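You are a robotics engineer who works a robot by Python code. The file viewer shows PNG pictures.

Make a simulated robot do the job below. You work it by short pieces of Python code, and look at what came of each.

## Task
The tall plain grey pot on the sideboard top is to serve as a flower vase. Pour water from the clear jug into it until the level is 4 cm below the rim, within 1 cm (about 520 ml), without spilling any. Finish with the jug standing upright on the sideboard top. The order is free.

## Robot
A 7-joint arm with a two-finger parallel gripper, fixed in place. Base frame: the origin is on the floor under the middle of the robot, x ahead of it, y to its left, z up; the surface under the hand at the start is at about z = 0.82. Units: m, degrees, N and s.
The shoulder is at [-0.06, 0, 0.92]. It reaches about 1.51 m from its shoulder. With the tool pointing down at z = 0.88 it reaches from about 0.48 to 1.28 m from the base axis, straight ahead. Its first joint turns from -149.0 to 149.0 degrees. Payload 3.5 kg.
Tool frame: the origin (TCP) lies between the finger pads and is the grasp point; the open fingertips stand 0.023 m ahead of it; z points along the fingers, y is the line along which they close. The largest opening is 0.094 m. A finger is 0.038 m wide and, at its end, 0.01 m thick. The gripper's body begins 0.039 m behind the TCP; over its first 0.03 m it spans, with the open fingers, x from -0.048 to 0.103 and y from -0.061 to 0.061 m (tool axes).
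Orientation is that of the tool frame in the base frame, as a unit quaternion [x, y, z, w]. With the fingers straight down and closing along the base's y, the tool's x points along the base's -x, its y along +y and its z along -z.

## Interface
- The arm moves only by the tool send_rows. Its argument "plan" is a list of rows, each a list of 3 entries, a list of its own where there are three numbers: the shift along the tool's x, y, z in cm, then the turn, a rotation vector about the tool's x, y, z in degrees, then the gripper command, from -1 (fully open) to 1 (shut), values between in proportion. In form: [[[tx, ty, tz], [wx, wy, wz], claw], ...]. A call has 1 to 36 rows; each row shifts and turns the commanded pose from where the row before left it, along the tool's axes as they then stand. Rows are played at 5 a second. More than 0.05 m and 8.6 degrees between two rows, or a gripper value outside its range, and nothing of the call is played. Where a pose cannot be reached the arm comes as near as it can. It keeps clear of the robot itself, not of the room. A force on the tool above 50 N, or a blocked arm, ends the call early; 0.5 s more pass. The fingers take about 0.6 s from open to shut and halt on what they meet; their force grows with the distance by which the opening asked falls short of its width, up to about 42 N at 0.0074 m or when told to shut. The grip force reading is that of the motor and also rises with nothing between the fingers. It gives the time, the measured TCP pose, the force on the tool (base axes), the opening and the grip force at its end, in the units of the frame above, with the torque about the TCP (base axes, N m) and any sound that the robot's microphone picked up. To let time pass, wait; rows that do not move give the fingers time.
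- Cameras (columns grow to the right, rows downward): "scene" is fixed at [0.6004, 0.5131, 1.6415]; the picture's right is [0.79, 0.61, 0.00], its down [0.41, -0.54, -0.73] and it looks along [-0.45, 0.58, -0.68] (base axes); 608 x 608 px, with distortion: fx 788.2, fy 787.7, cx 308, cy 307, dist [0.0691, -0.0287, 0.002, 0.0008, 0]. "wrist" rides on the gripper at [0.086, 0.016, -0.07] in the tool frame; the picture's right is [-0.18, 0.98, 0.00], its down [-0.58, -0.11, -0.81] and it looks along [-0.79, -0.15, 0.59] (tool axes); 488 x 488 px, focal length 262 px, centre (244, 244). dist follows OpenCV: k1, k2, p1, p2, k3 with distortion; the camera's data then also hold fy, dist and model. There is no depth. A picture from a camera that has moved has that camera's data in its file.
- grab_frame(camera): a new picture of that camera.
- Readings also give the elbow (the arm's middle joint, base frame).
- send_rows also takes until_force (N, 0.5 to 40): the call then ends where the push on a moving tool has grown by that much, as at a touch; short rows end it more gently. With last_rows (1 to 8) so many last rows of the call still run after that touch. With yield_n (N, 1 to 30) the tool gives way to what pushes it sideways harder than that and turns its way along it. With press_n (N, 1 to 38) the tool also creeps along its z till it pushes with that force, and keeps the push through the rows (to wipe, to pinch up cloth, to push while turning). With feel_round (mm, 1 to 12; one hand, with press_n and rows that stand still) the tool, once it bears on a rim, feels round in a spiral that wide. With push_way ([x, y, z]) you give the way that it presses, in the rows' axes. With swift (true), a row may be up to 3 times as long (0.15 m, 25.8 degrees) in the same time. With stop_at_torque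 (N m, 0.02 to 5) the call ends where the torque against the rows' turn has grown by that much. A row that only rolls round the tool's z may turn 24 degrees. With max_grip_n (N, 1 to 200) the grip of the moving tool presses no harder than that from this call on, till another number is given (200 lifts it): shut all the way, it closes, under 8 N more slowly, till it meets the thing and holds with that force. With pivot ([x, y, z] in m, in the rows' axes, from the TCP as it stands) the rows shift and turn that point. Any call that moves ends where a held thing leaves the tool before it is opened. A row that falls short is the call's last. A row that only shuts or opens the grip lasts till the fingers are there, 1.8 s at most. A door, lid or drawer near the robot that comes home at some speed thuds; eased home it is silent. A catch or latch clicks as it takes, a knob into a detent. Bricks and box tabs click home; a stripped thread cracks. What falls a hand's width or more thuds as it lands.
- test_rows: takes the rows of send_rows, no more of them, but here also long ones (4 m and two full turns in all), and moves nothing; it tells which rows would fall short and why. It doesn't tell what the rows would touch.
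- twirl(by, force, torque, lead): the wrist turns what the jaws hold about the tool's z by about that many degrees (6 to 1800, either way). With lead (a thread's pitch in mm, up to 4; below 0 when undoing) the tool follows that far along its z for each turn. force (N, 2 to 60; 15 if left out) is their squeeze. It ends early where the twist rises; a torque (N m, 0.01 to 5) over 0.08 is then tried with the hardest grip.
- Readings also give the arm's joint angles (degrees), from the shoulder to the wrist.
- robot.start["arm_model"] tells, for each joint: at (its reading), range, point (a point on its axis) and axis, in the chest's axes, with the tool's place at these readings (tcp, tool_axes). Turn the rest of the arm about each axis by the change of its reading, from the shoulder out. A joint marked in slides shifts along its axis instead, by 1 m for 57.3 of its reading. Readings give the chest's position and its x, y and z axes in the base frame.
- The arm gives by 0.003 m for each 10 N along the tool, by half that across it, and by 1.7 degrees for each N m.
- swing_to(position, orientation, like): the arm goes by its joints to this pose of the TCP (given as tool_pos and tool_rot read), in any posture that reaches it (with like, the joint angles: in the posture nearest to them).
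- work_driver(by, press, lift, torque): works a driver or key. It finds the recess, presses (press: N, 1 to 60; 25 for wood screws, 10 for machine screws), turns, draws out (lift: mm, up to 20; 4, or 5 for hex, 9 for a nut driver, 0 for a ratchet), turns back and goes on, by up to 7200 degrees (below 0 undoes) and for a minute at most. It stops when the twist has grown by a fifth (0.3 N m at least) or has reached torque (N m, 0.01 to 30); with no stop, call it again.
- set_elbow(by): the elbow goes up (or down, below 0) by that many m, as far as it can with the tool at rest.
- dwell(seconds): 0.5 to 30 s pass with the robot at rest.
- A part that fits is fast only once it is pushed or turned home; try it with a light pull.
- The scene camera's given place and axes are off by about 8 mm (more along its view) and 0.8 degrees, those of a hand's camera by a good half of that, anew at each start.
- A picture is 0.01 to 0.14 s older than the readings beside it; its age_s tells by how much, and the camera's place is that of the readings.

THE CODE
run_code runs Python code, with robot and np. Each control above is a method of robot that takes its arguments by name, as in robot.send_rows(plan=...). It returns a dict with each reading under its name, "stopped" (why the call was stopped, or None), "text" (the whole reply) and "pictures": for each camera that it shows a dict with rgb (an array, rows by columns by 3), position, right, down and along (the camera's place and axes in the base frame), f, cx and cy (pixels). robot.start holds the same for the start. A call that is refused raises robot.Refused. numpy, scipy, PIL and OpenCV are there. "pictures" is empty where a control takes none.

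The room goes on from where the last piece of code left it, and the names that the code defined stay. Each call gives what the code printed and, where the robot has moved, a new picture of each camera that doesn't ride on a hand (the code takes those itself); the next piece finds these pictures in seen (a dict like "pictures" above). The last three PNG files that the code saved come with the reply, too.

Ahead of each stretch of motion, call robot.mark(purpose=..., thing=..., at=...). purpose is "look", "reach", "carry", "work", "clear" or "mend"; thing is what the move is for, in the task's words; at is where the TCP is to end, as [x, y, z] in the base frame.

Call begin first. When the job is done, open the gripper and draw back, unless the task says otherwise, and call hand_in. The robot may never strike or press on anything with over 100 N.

Request:
begin()

```text
The code runs in /workdir/runs/start0.
time_s: 0.0
tool_pos: [-0.0225, 1.0991, 1.1984]
tool_rot: [0.0, 1.0, -0.001, 0.0]
wrist_force: [0.0, 0.0, 0.4]
moment: [0.0, 0.0, -0.01]
width: 0.094
grasp_force: 0.1
joint angles: [-88.0, 112.4, 18.5, 18.5, 0.0, -112.4, 88.0]
elbow: [-0.0233, 1.0012, 1.3375]
chest position: [-0.0594, 0.0015, 0.9189]
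chest axes: [[1.0, 0.0, 0.0007], [0.0, 1.0, -0.002], [-0.0007, 0.002, 1.0]]
at 0 s; pictures: scene
```

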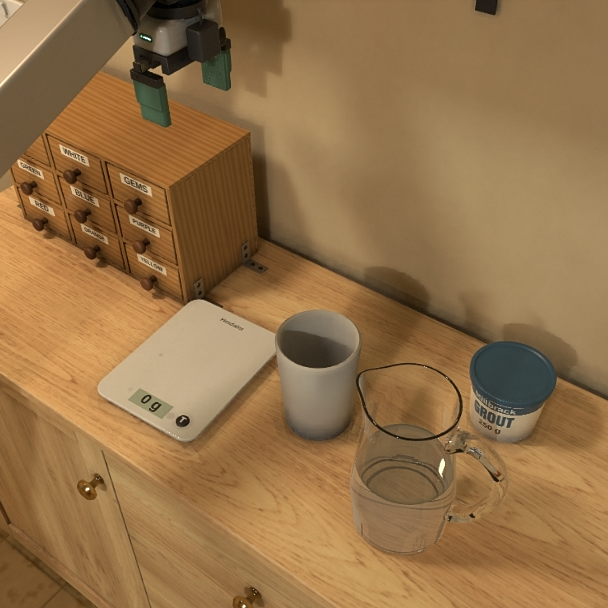

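```python
import numpy as np, json
from PIL import Image
s=robot.start
for k,v in s.items():
    if k!='pictures': print(k, v)
for c,p in s['pictures'].items():
    print(c,{k:(v if k!='rgb' else v.shape) for k,v in p.items()})
w=robot.grab_frame(camera='wrist')
print(w.keys())
print(w['text'])
for c,p in w['pictures'].items():
    print(c,{k:(v if k!='rgb' else v.shape) for k,v in p.items()})
Image.fromarray(w['pictures']['wrist']['rgb']).resize((976,976),Image.LANCZOS).save('w0.png')
sc=s['pictures']['scene']
Image.fromarray(sc['rgb']).crop((250,280,580,590)).resize((1320,1240),Image.LANCZOS).save('s0.png')
```

```text
stopped None
text time_s: 0.0
tool_pos: [-0.0225, 1.0991, 1.1984]
tool_rot: [0.0, 1.0, -0.001, 0.0]
wrist_force: [0.0, 0.0, 0.4]
moment: [0.0, 0.0, -0.01]
width: 0.094
grasp_force: 0.1
joint angles: [-88.0, 112.4, 18.5, 18.5, 0.0, -112.4, 88.0]
elbow: [-0.0233, 1.0012, 1.3375]
chest position: [-0.0594, 0.0015, 0.9189]
chest axes: [[1.0, 0.0, 0.0007], [0.0, 1.0, -0.002], [-0.0007, 0.002, 1.0]]
time_s 0.0
tool_pos [-0.0225, 1.0991, 1.1984]
tool_rot [0.0, 1.0, -0.001, 0.0]
wrist_force [0.0, 0.0, 0.4]
moment [0.0, 0.0, -0.01]
width 0.094
grasp_force 0.1
joint angles [-88.0, 112.4, 18.5, 18.5, 0.0, -112.4, 88.0]
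elbow [-0.0233, 1.0012, 1.3375]
chest position [-0.0594, 0.0015, 0.9189]
chest axes [[1.0, 0.0, 0.0007], [0.0, 1.0, -0.002], [-0.0007, 0.002, 1.0]]
arm_model {'at': [-87.99, 112.44, 18.51, 18.51, -0.01, -112.38, 87.99], 'range': [[-147.0, 147.0], [38.0, 138.0], [0.0, 23.0], [0.0, 23.0], [-164.0, 164.0], [-115.0, 115.0], [-172.0, 172.0]], 'point': [[0.0006, -0.0016, -0.129], [0.0006, -0.0019, 0.001], [0.0249, 0.684, 0.2859], [0.0361, 1.0006, 0.4175], [0.0361, 1.0006, 0.4175], [0.0393, 1.0929, 0.4558], [0.0393, 1.0931, 0.3908]], 'axis': [[-0.0007, 0.002, -1.0], [0.9994, -0.035, -0.0008], [0.0326, 0.923, 0.3835], [0.0326, 0.923, 0.3835], [0.0326, 0.923, 0.3835], [0.9994, -0.035, -0.0007], [-0.0006, 0.0031, -1.0]], 'slides': [False, False, True, True, False, False, False], 'tcp': [0.0392, 1.0934, 0.2838], 'tool_axes': [[-1.0, -0.0001, 0.0006], [-0.0001, 1.0, 0.0031], [-0.0006, 0.0031, -1.0]]}
scene {'position': array([0.6004, 0.5131, 1.6415]), 'right': array([0.7947, 0.6069, 0.    ]), 'down': array([ 0.4124, -0.54  , -0.7337]), 'along': array([-0.4453,  0.5831, -0.6795]), 'f': 788.2, 'cx': 308.0, 'cy': 307.0, 'fy': 787.7, 'dist': array([ 0.0691, -0.0287,  0.002 ,  0.0008,  0.    ]), 'model': 'radial', 'age_s': 0.044, 'rgb': (608, 608, 3)}
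wrist {'position': array([-0.1089,  1.1138,  1.2673]), 'right': array([1.837e-01, 9.830e-01, 5.000e-04]), 'down': array([ 0.5809, -0.1089,  0.8066]), 'along': array([ 0.7929, -0.1479, -0.5911]), 'f': 262.4, 'cx': 244.0, 'cy': 244.0, 'age_s': 0.049, 'rgb': (488, 488, 3)}
dict_keys(['stopped', 'text', 'taken', 'pictures'])
taken
wrist {'position': array([-0.1089,  1.1138,  1.2673]), 'right': array([1.837e-01, 9.830e-01, 5.000e-04]), 'down': array([ 0.5809, -0.1089,  0.8066]), 'along': array([ 0.7929, -0.1479, -0.5911]), 'f': 262.4, 'cx': 244.0, 'cy': 244.0, 'age_s': 0.049, 'rgb': (488, 488, 3)}
at 0 s; pictures: w0.png, s0.png
```

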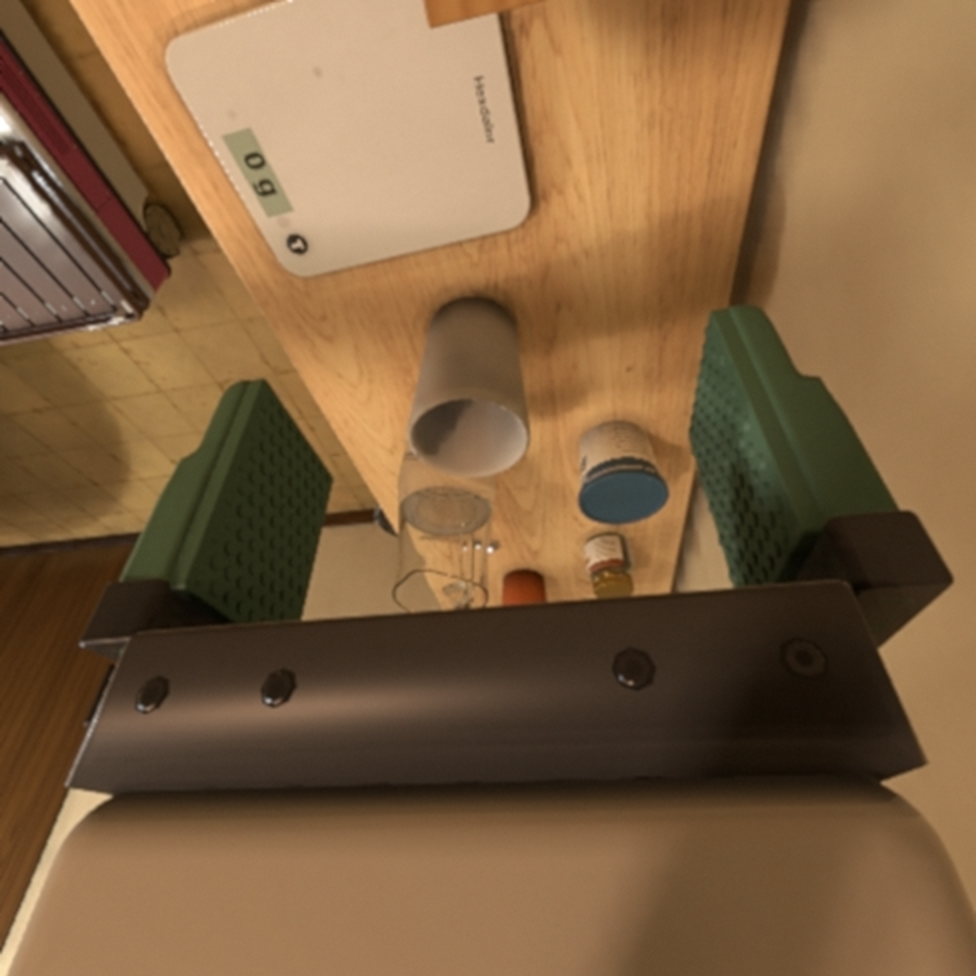

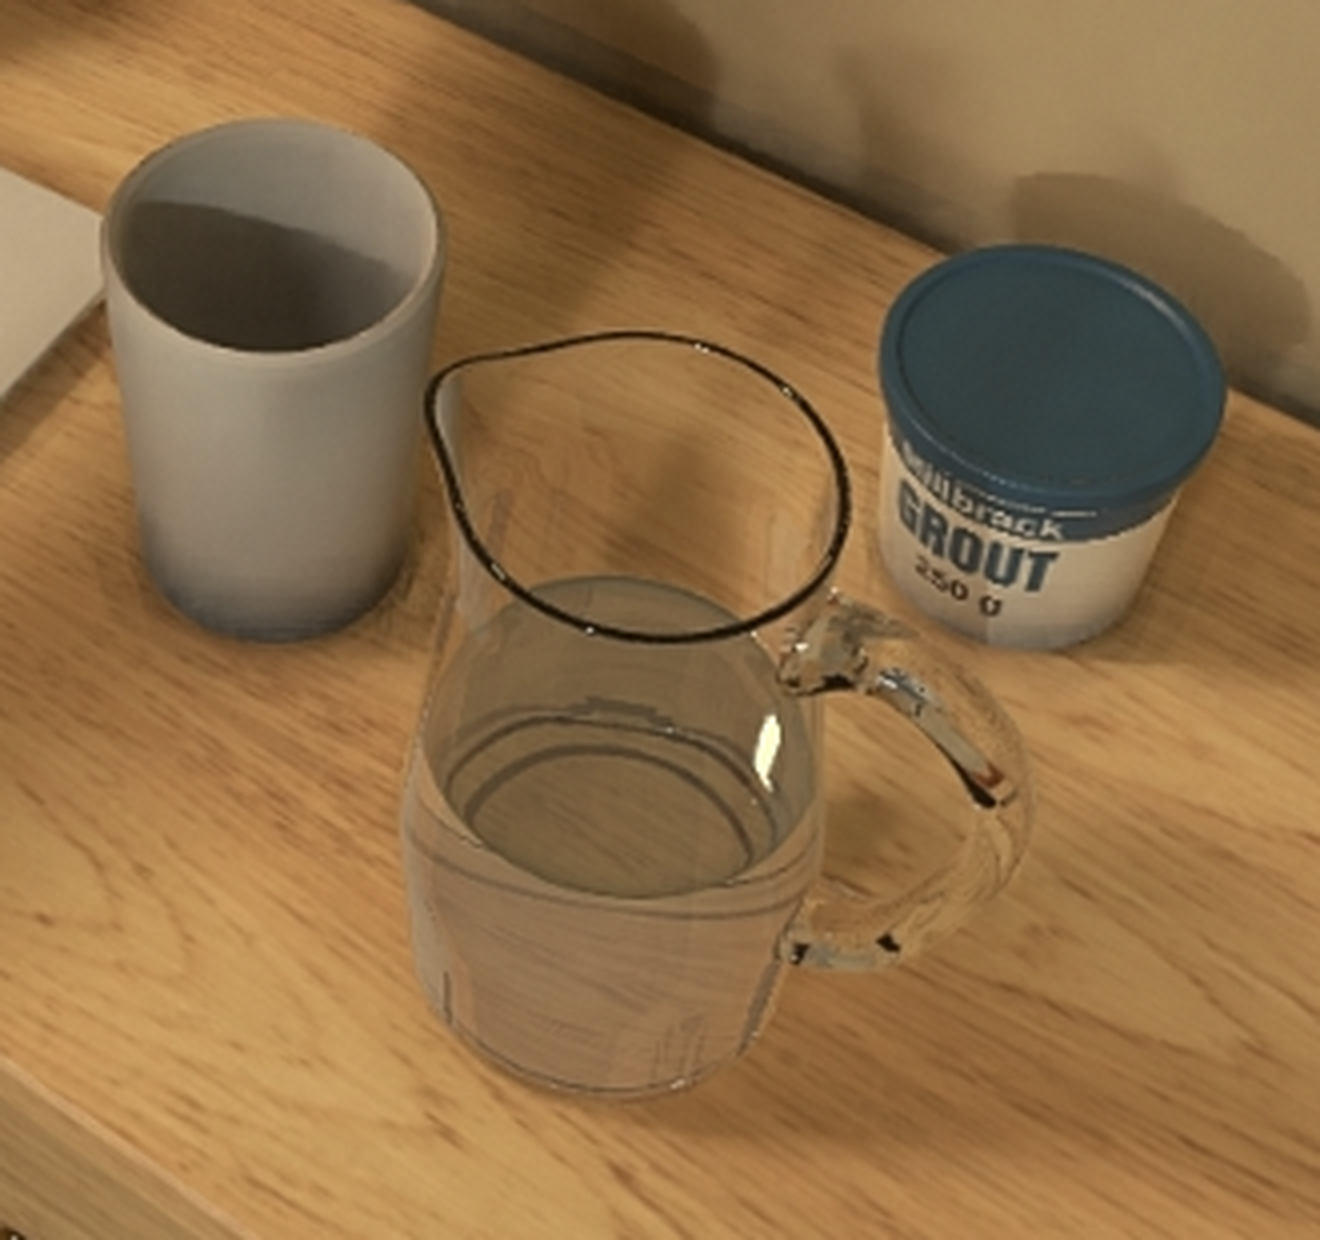

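```python
import cv2
from scipy.spatial.transform import Rotation as R
from scipy.optimize import least_squares
def camK(c):
    return np.array([[c['f'],0,c['cx']],[0,c.get('fy',c['f']),c['cy']],[0,0,1.]]), np.array(c.get('dist',np.zeros(5)),float)
def camR(c):
    M=np.array([c['right'],c['down'],c['along']],float)
    u,_,vt=np.linalg.svd(M); return u@vt
def proj(c,P):
    P=np.atleast_2d(np.array(P,float)); K,d=camK(c)
    Q=(P-c['position'])@camR(c).T
    uv,_=cv2.projectPoints(Q,np.zeros(3),np.zeros(3),K,d)
    return uv.reshape(-1,2)
def ray(c,uv):
    K,d=camK(c); uv=np.array(uv,float).reshape(-1,1,2)
    n=cv2.undistortPoints(uv,K,d).reshape(-1,2)
    v=np.c_[n,np.ones(len(n))]@camR(c)
    return v/np.linalg.norm(v,axis=1)[:,None]
def onz(c,uv,z):
    v=ray(c,uv); t=(z-c['position'][2])/v[:,2]
    return c['position']+v*t[:,None]
def tri(obs):
    A=np.zeros((3,3));b=np.zeros(3)
    for c,uv in obs:
        v=ray(c,uv)[0]; M=np.eye(3)-np.outer(v,v); A+=M;b+=M@c['position']
    p=np.linalg.solve(A,b)
    return p,[np.round(proj(c,p)[0]-np.array(uv),1) for c,uv in obs]
def avg(cam,n=8):
    fs=[robot.grab_frame(camera=cam)['pictures'][cam] for i in range(n)]
    c=dict(fs[-1]); c['rgb']=np.mean([f['rgb'].astype(float) for f in fs],0).round().astype(np.uint8)
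    c['std']=np.std([f['rgb'].astype(float) for f in fs],0).mean()
    return c
from PIL import ImageDraw
def zoom(c,box,k,name,pts=None,lines=None,grid=10):
    x0,y0,x1,y1=box
    im=Image.fromarray(c['rgb']).crop(box).resize(((x1-x0)*k,(y1-y0)*k),Image.BICUBIC)
    d=ImageDraw.Draw(im)
    f=lambda p:((p[0]-x0+.5)*k,(p[1]-y0+.5)*k)
    if grid:
        for x in range((x0//grid+1)*grid,x1,grid):
            X=f((x,0))[0]; d.line([(X,0),(X,8)],fill=(255,255,0)); 
            if x%(2*grid)==0: d.text((X+2,8),str(x),fill=(255,255,0))
        for y in range((y0//grid+1)*grid,y1,grid):
            Y=f((0,y))[1]; d.line([(0,Y),(8,Y)],fill=(255,255,0))
            if y%(2*grid)==0: d.text((10,Y-5),str(y),fill=(255,255,0))
    if pts is not None:
        for p in pts:
            X,Y=f(p); d.ellipse([X-2,Y-2,X+2,Y+2],fill=(255,0,0))
    cols=[(0,255,0),(0,255,255),(255,0,255),(255,0,0),(0,0,255),(255,255,0)]
    if lines is not None:
        for i,L in enumerate(lines):
            d.line([f(p) for p in L],fill=cols[i%6],width=1)
    im.save(name)
S0=avg('scene'); W0=avg('wrist')
print(S0['std'],W0['std'])
zoom(S0,(260,295,380,450),8,'a.png')
zoom(S0,(335,345,525,570),6,'b.png')
zoom(W0,(180,130,350,320),7,'c.png')
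```

```text
0.736556932130032 4.905324704891654
at 0 s; pictures: a.png, b.png, c.png
```

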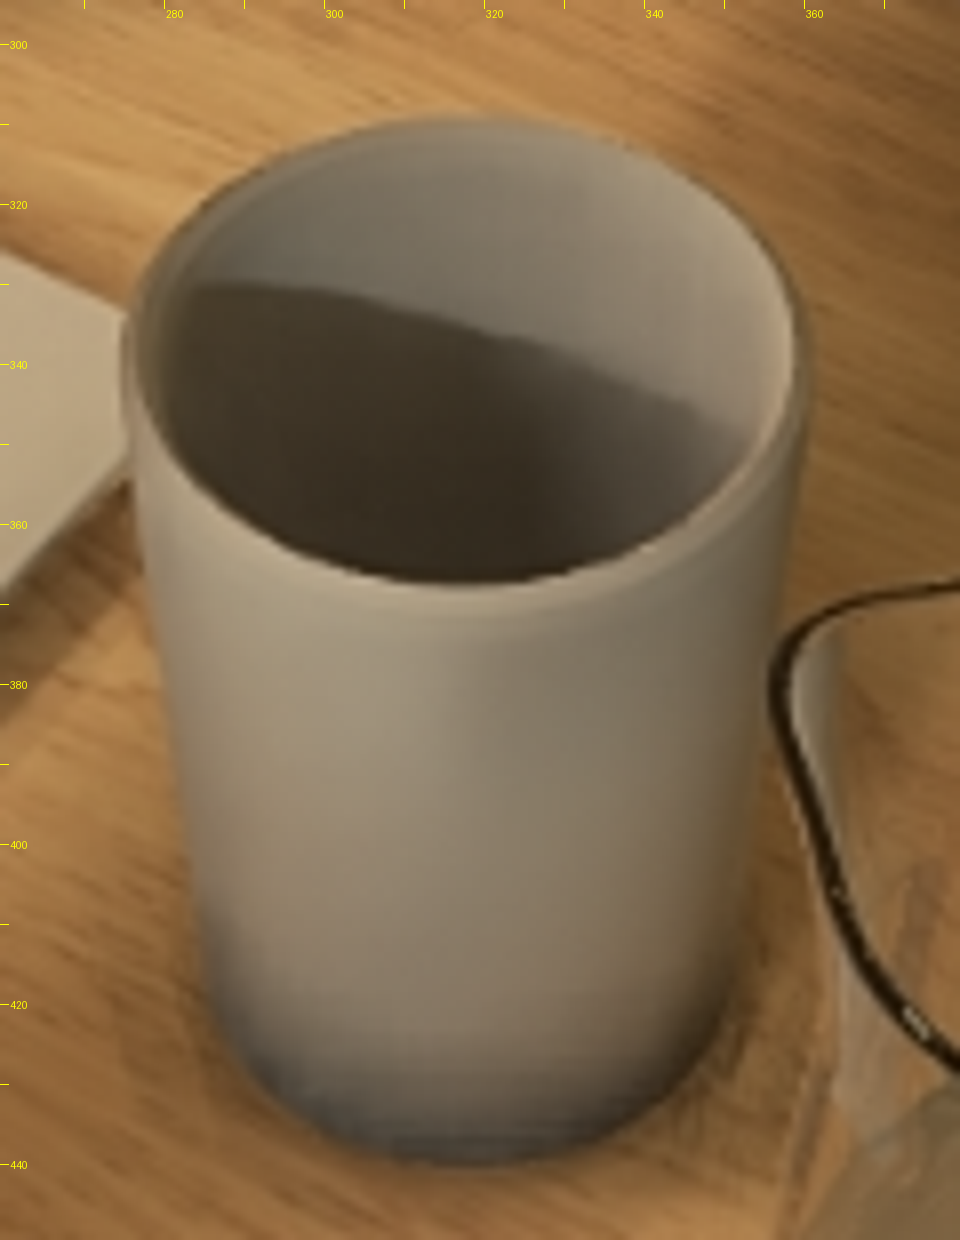

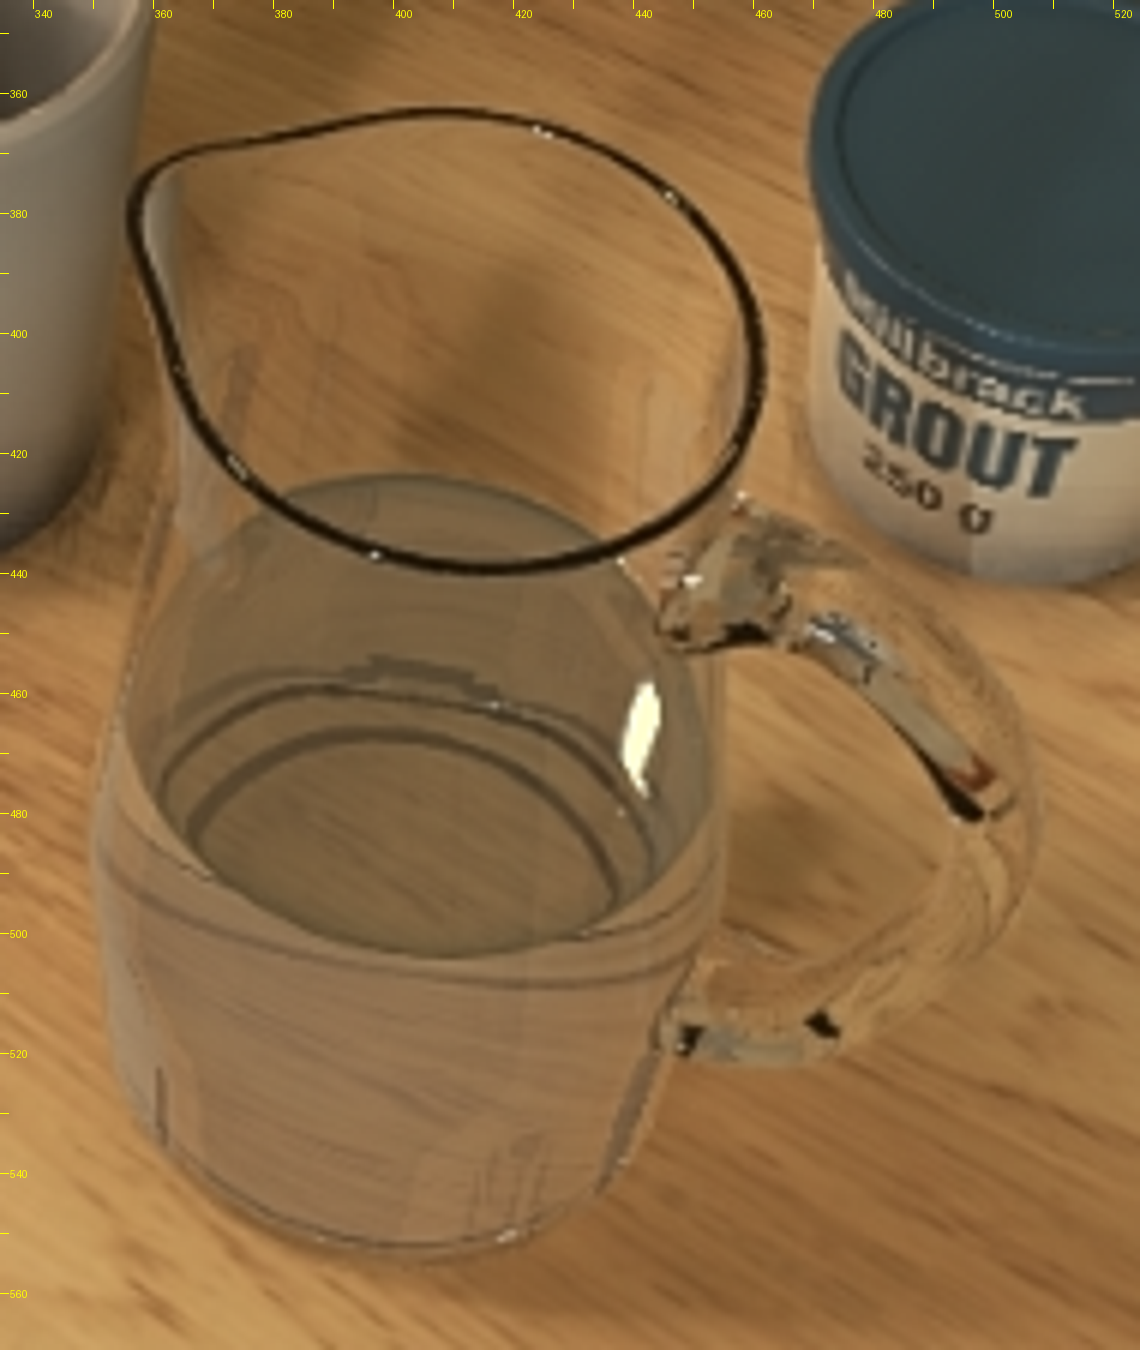

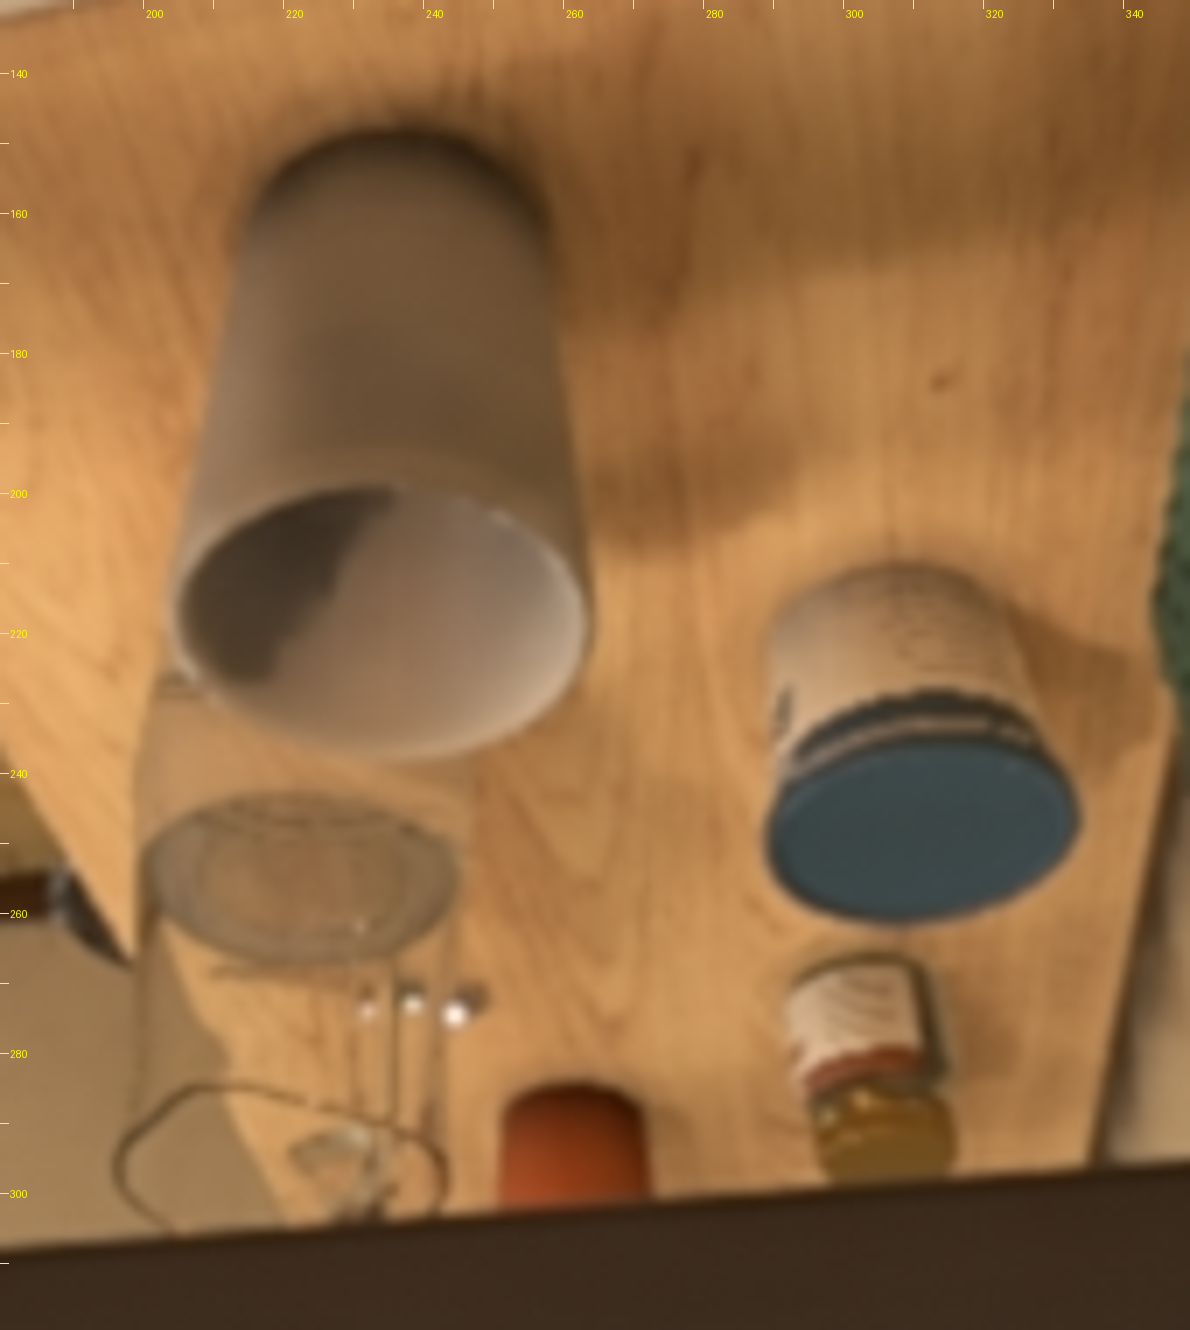

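```python
def px(box,k,pts): return np.array([[box[0]+x/k-.5,box[1]+y/k-.5] for x,y in pts])
A=(260,295); B=(335,345); C=(180,130)
pot_rim_s=px(A,8,[(470,119),(330,140),(230,185),(160,255),(128,340),(140,410),(200,500),(310,572),(470,602),(620,570),(740,495),(795,410),(806,340),(775,255),(700,182),(600,135)])
pot_in_s=px(A,8,[(470,584),(350,570),(250,522),(175,450),(600,560),(700,505),(760,440)])
pot_rim_w=px(C,7,[(385,480),(260,505),(190,560),(172,615),(200,680),(290,740),(400,760),(500,738),(570,690),(593,620),(565,555),(490,503)])
pot_bot_s=px(A,8,[(470,1166),(350,1143),(260,1090),(215,1020),(600,1140),(690,1075),(735,995)])
pot_bot_w=px(C,7,[(400,125),(320,142),(260,195),(480,145),(540,205)])
jug_rim_s=px(B,6,[(440,112),(540,128),(620,160),(690,213),(740,280),(760,370),(740,450),(690,510),(610,552),(490,569),(380,553),(290,513),(230,463)])
jug_rim_w=px(C,7,[(435,1150),(445,1175),(435,1208),(400,1130),(330,1108),(120,1175),(135,1205),(170,1228)])
wat_s=px(B,6,[(400,474),(300,488),(200,555),(150,630),(125,720),(150,805),(220,880),(330,940),(450,958),(560,940),(650,890),(700,810),(705,730),(665,620),(580,530),(500,490)])
wat_w=px(C,7,[(300,791),(200,813),(145,870),(190,935),(300,965),(410,940),(462,880),(410,820)])
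tub_s=None
def fitc(obs,p0,fixz=None):
    def res(p):
        x,y,z,r=p
        if fixz is not None: z=fixz
        out=[]
        for c,uv in obs:
            P=onz(c,uv,z); d=np.hypot(P[:,0]-x,P[:,1]-y)-r
            dist=np.linalg.norm(P-c['position'],axis=1)
            out+=list(d/dist*c['f'])
        return out
    o=least_squares(res,p0); return np.round(o.x,4),np.round(np.std(o.fun),2)
print('pot rim',fitc([(S0,pot_rim_s),(W0,pot_rim_w)],[.2,1.05,.96,.045]))
print('pot bot',fitc([(S0,pot_bot_s),(W0,pot_bot_w)],[.2,1.05,.82,.04]))
print('jug rim',fitc([(S0,jug_rim_s),(W0,jug_rim_w)],[.35,1.0,1.0,.05]))
print('water',fitc([(S0,wat_s),(W0,wat_w)],[.35,1.0,.92,.05]))
for z in [.94,.95,.96,.97]:
    print(z,fitc([(S0,pot_rim_s)],[.2,1.05,z,.045],z),fitc([(W0,pot_rim_w)],[.2,1.05,z,.045],z))
for z in [.81,.82,.83]:
    print(z,fitc([(S0,pot_bot_s)],[.2,1.05,z,.045],z),fitc([(W0,pot_bot_w)],[.2,1.05,z,.045],z))
zoom(S0,(90,280,290,450),6,'a.png')
zoom(W0,(70,0,290,150),5,'b.png')
zoom(S0,(110,0,250,140),7,'c.png')
```

```text
pot rim (array([0.2089, 1.0427, 0.981 , 0.0497]), np.float64(1.54))
pot bot (array([0.2101, 1.0439, 0.844 , 0.0442]), np.float64(1.06))
jug rim (array([0.3709, 0.9804, 1.0438, 0.049 ]), np.float64(1.44))
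water (array([0.3713, 0.9824, 0.9386, 0.0519]), np.float64(1.6))
0.94 (array([0.1853, 1.0771, 0.9622, 0.0531]), np.float64(0.4)) (array([0.2515, 1.0283, 0.674 , 0.0557]), np.float64(0.26))
0.95 (array([0.1913, 1.0691, 0.9946, 0.0523]), np.float64(0.4)) (array([0.2405, 1.0309, 0.8224, 0.054 ]), np.float64(0.26))
0.96 (array([0.1972, 1.061 , 0.96  , 0.0516]), np.float64(0.4)) (array([0.2295, 1.0335, 0.96  , 0.0523]), np.float64(0.26))
0.97 (array([0.2031, 1.053 , 0.9696, 0.0508]), np.float64(0.4)) (array([0.2185, 1.0361, 0.925 , 0.0506]), np.float64(0.26))
0.81 (array([0.1946, 1.0669, 0.81  , 0.0455]), np.float64(0.17)) (array([0.2315, 1.0344, 0.8506, 0.046 ]), np.float64(0.05))
0.82 (array([0.1995, 1.0602, 0.82  , 0.045 ]), np.float64(0.17)) (array([0.2241, 1.0362, 0.82  , 0.045 ]), np.float64(0.05))
0.83 (array([0.2043, 1.0536, 0.83  , 0.0444]), np.float64(0.17)) (array([0.2166, 1.0379, 0.83  , 0.044 ]), np.float64(0.05))
at 0 s; pictures: a.png, b.png, c.png
```

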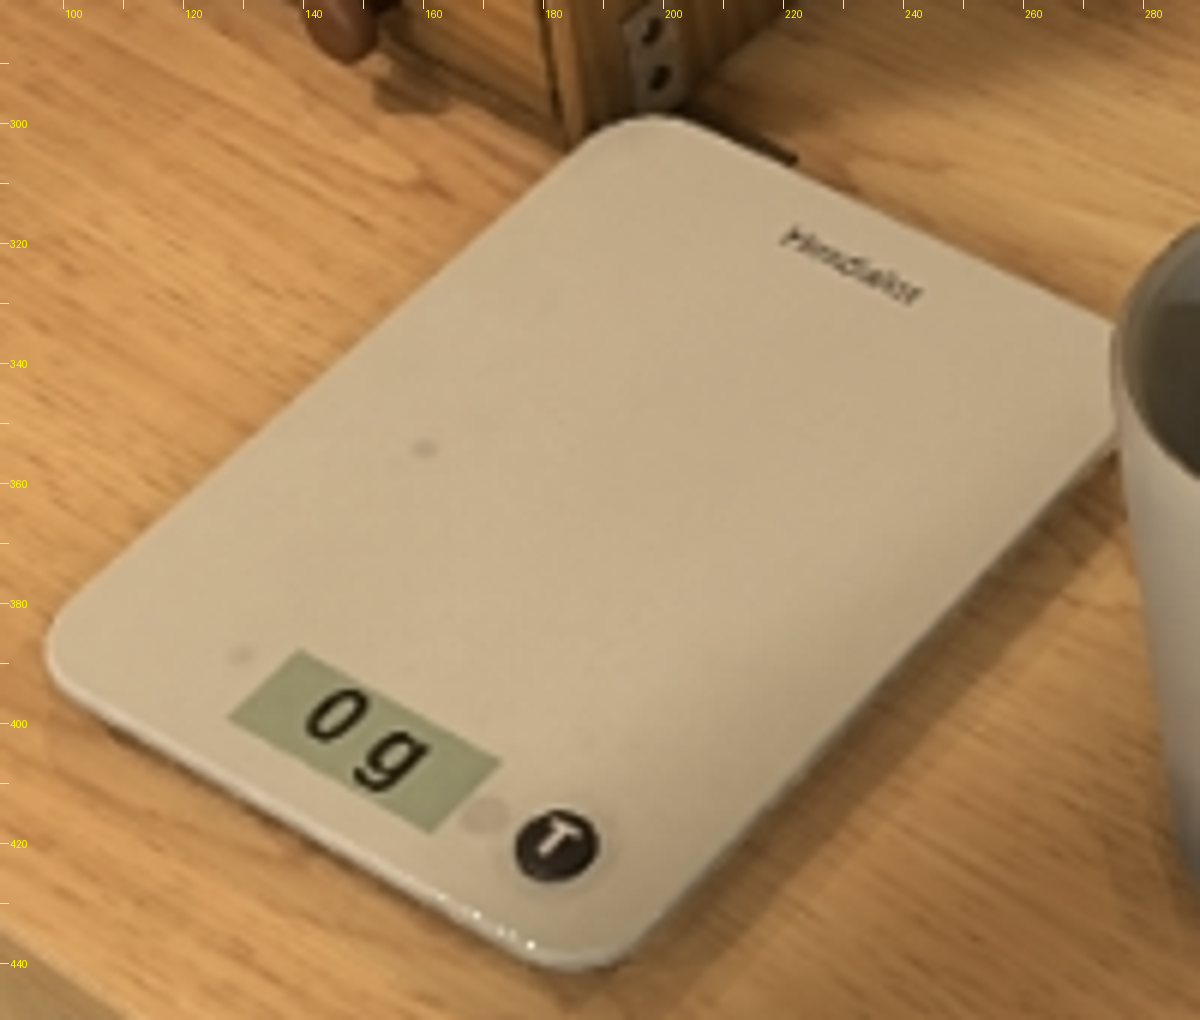

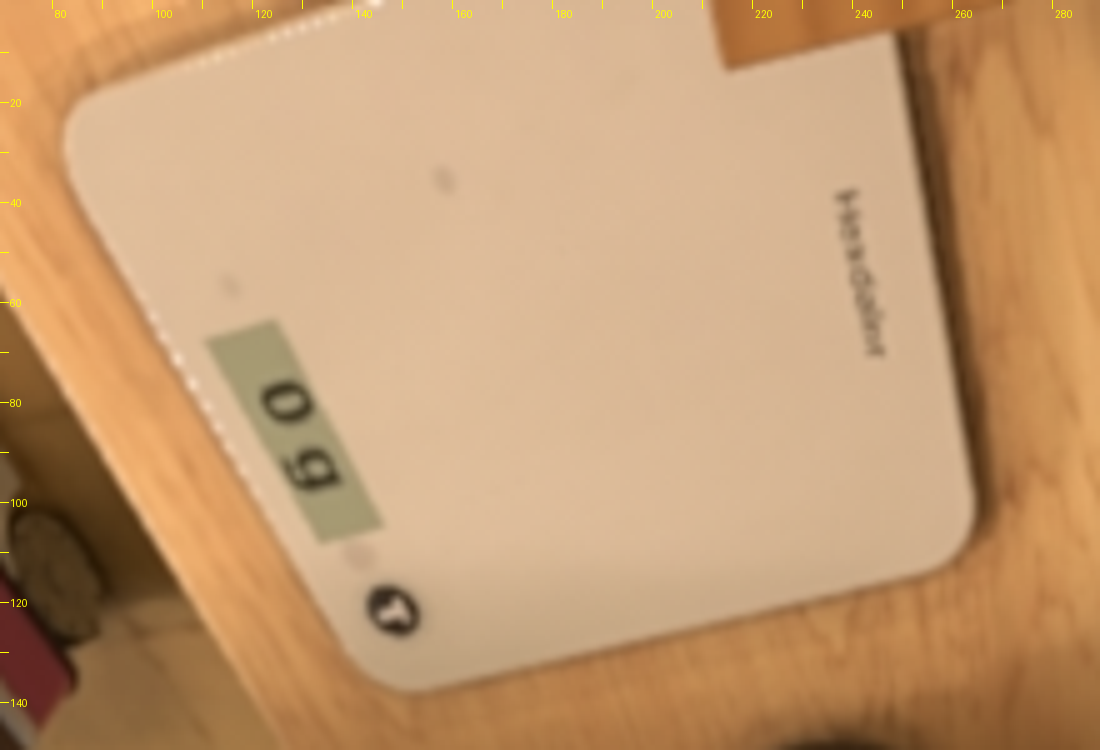

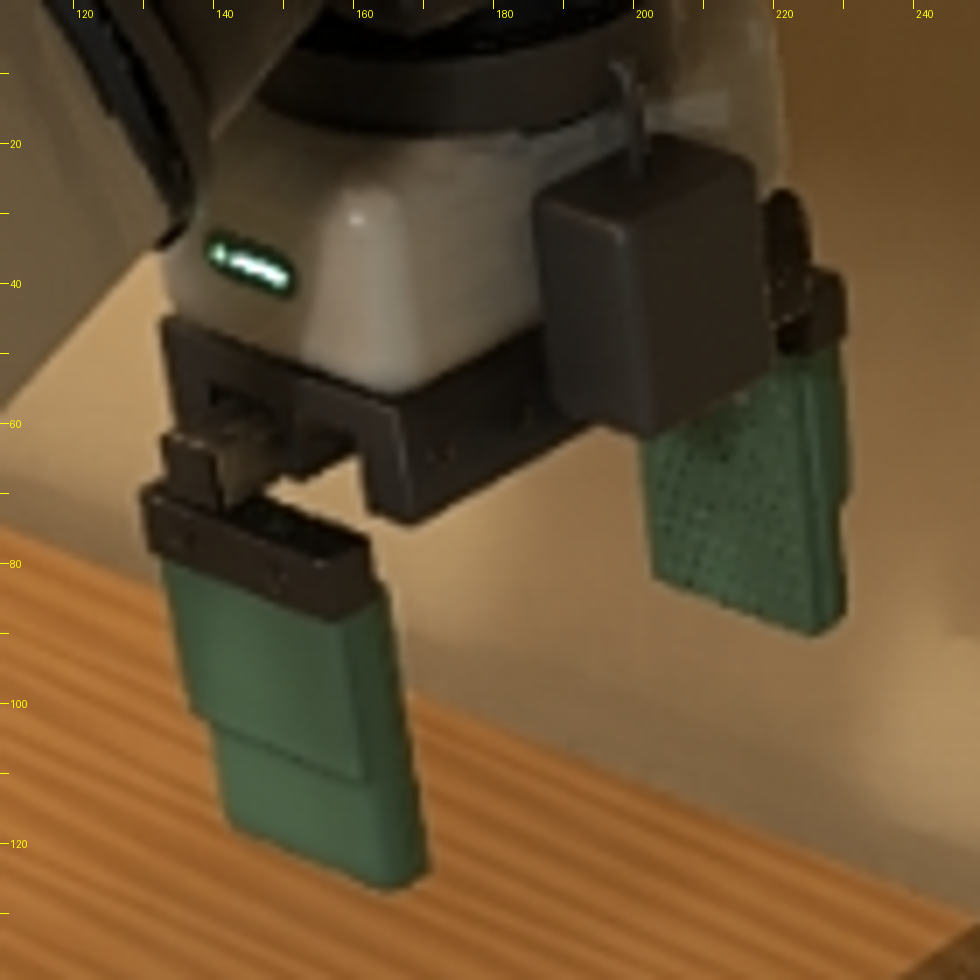

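```python
A=(90,280);B=(70,0)
ps=px(A,6,[(300,648),(227,718),(431,835),(503,762),(557,846),(424,448),(241,655),(485,815),(790,235),(917,297)])
pw=px(B,5,[(275,319),(204,341),(322,545),(385,526),(393,611),(444,180),(230,287),(358,554),(847,194),(875,355)])
for a,b in zip(ps,pw):
    p,e=tri([(S0,a),(W0,b)]); print(np.round(p,4),e)
T0=np.array(s['tool_pos']); R0=R.from_quat(s['tool_rot'])
def tool2w(p,T=T0,Rr=R0): return T+Rr.apply(p)
L=[]
for sy in (-1,1):
    cs=[[x,sy*y,0.023] for x,y in [(-.019,.047),(.019,.047),(.019,.057),(-.019,.057),(-.019,.047)]]
    L.append(tool2w(np.array(cs)))
zoom(S0,(110,0,250,140),7,'c.png',lines=[proj(S0,l) for l in L])
zoom(W0,(30,130,488,400),3,'b.png',lines=[proj(W0,l) for l in L])
zoom(S0,(0,0,608,608),2,'a.png',grid=20)
```

```text
[0.0028 0.9279 0.8558] [array([-0.9,  0. ]), array([0.9, 0.5])]
[0.0043 0.9051 0.8548] [array([-0.8,  0. ]), array([0.8, 0.4])]
[0.0623 0.9085 0.8546] [array([-1.1,  0.1]), array([0.9, 0.4])]
[0.0605 0.9312 0.8554] [array([-1.4,  0.2]), array([1.2, 0.6])]
[0.086  0.9212 0.8558] [array([-1.6,  0.2]), array([1.3, 0.6])]
[-0.018   0.987   0.8568] [array([-0.6,  0. ]), array([0.6, 0.4])]
[-0.0063  0.9195  0.855 ] [array([-0.6,  0. ]), array([0.7, 0.3])]
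[0.0672 0.9187 0.8548] [array([-1.6,  0.2]), array([1.3, 0.6])]
[0.0032 1.0876 0.8597] [array([-0.9,  0.2]), array([0.9, 0.6])]
[0.0409 1.0888 0.8598] [array([-1.6,  0.5]), array([1.5, 1. ])]
at 0 s; pictures: c.png, b.png, a.png
```

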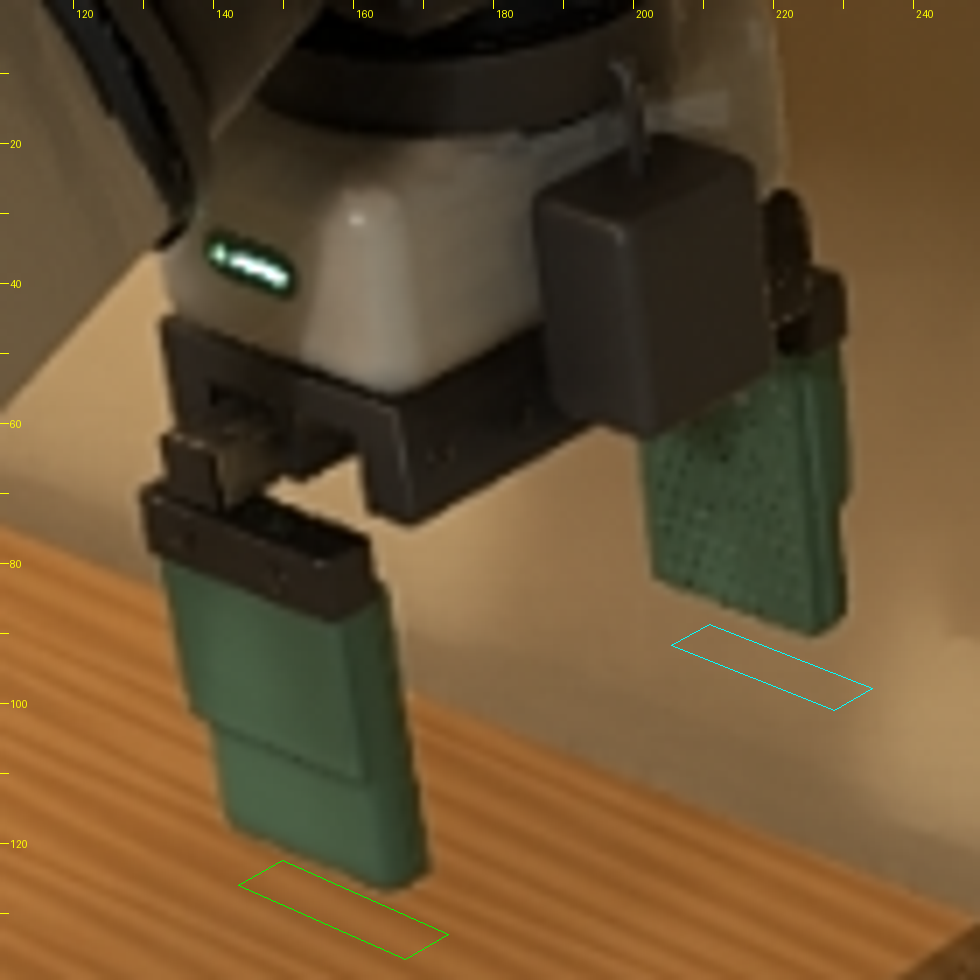

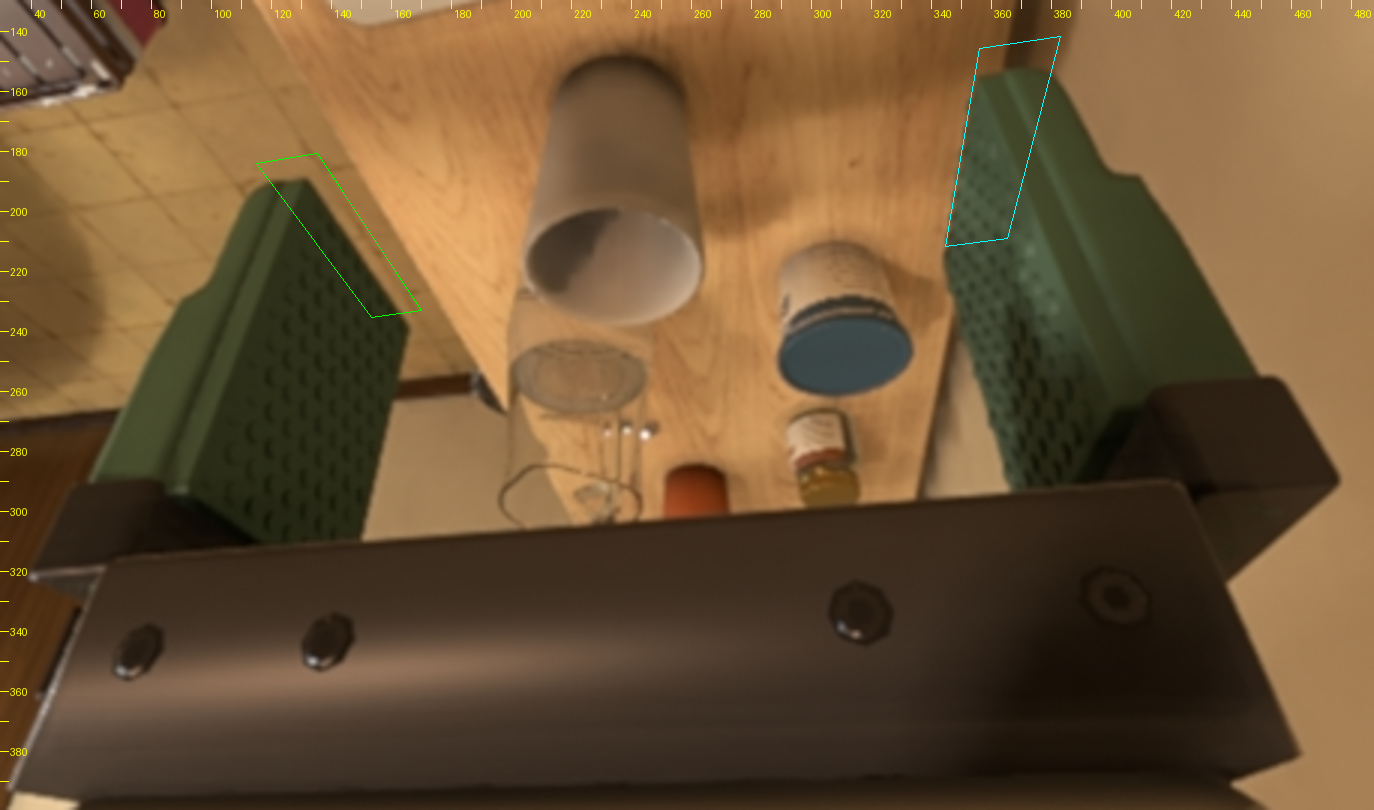

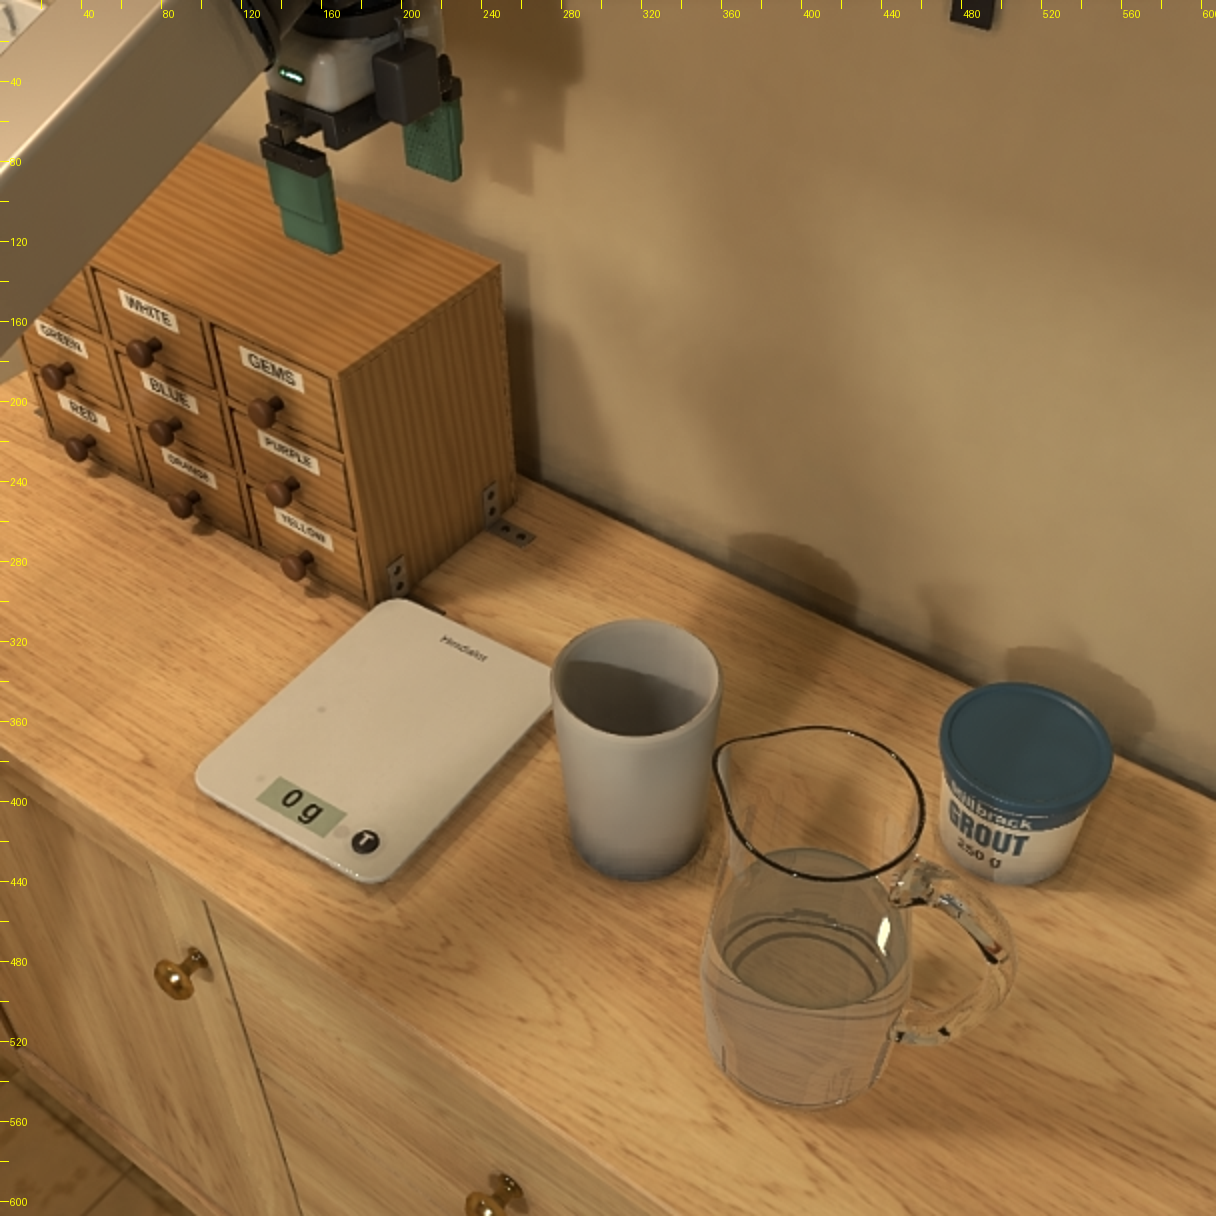

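```python
S0=avg('scene',16); W0=avg('wrist',24)
zoom(W0,(90,170,190,270),10,'a.png')
zoom(W0,(320,135,420,235),10,'b.png')
zoom(S0,(430,325,570,530),6,'c.png')
```

```text
at 0 s; pictures: a.png, b.png, c.png
```

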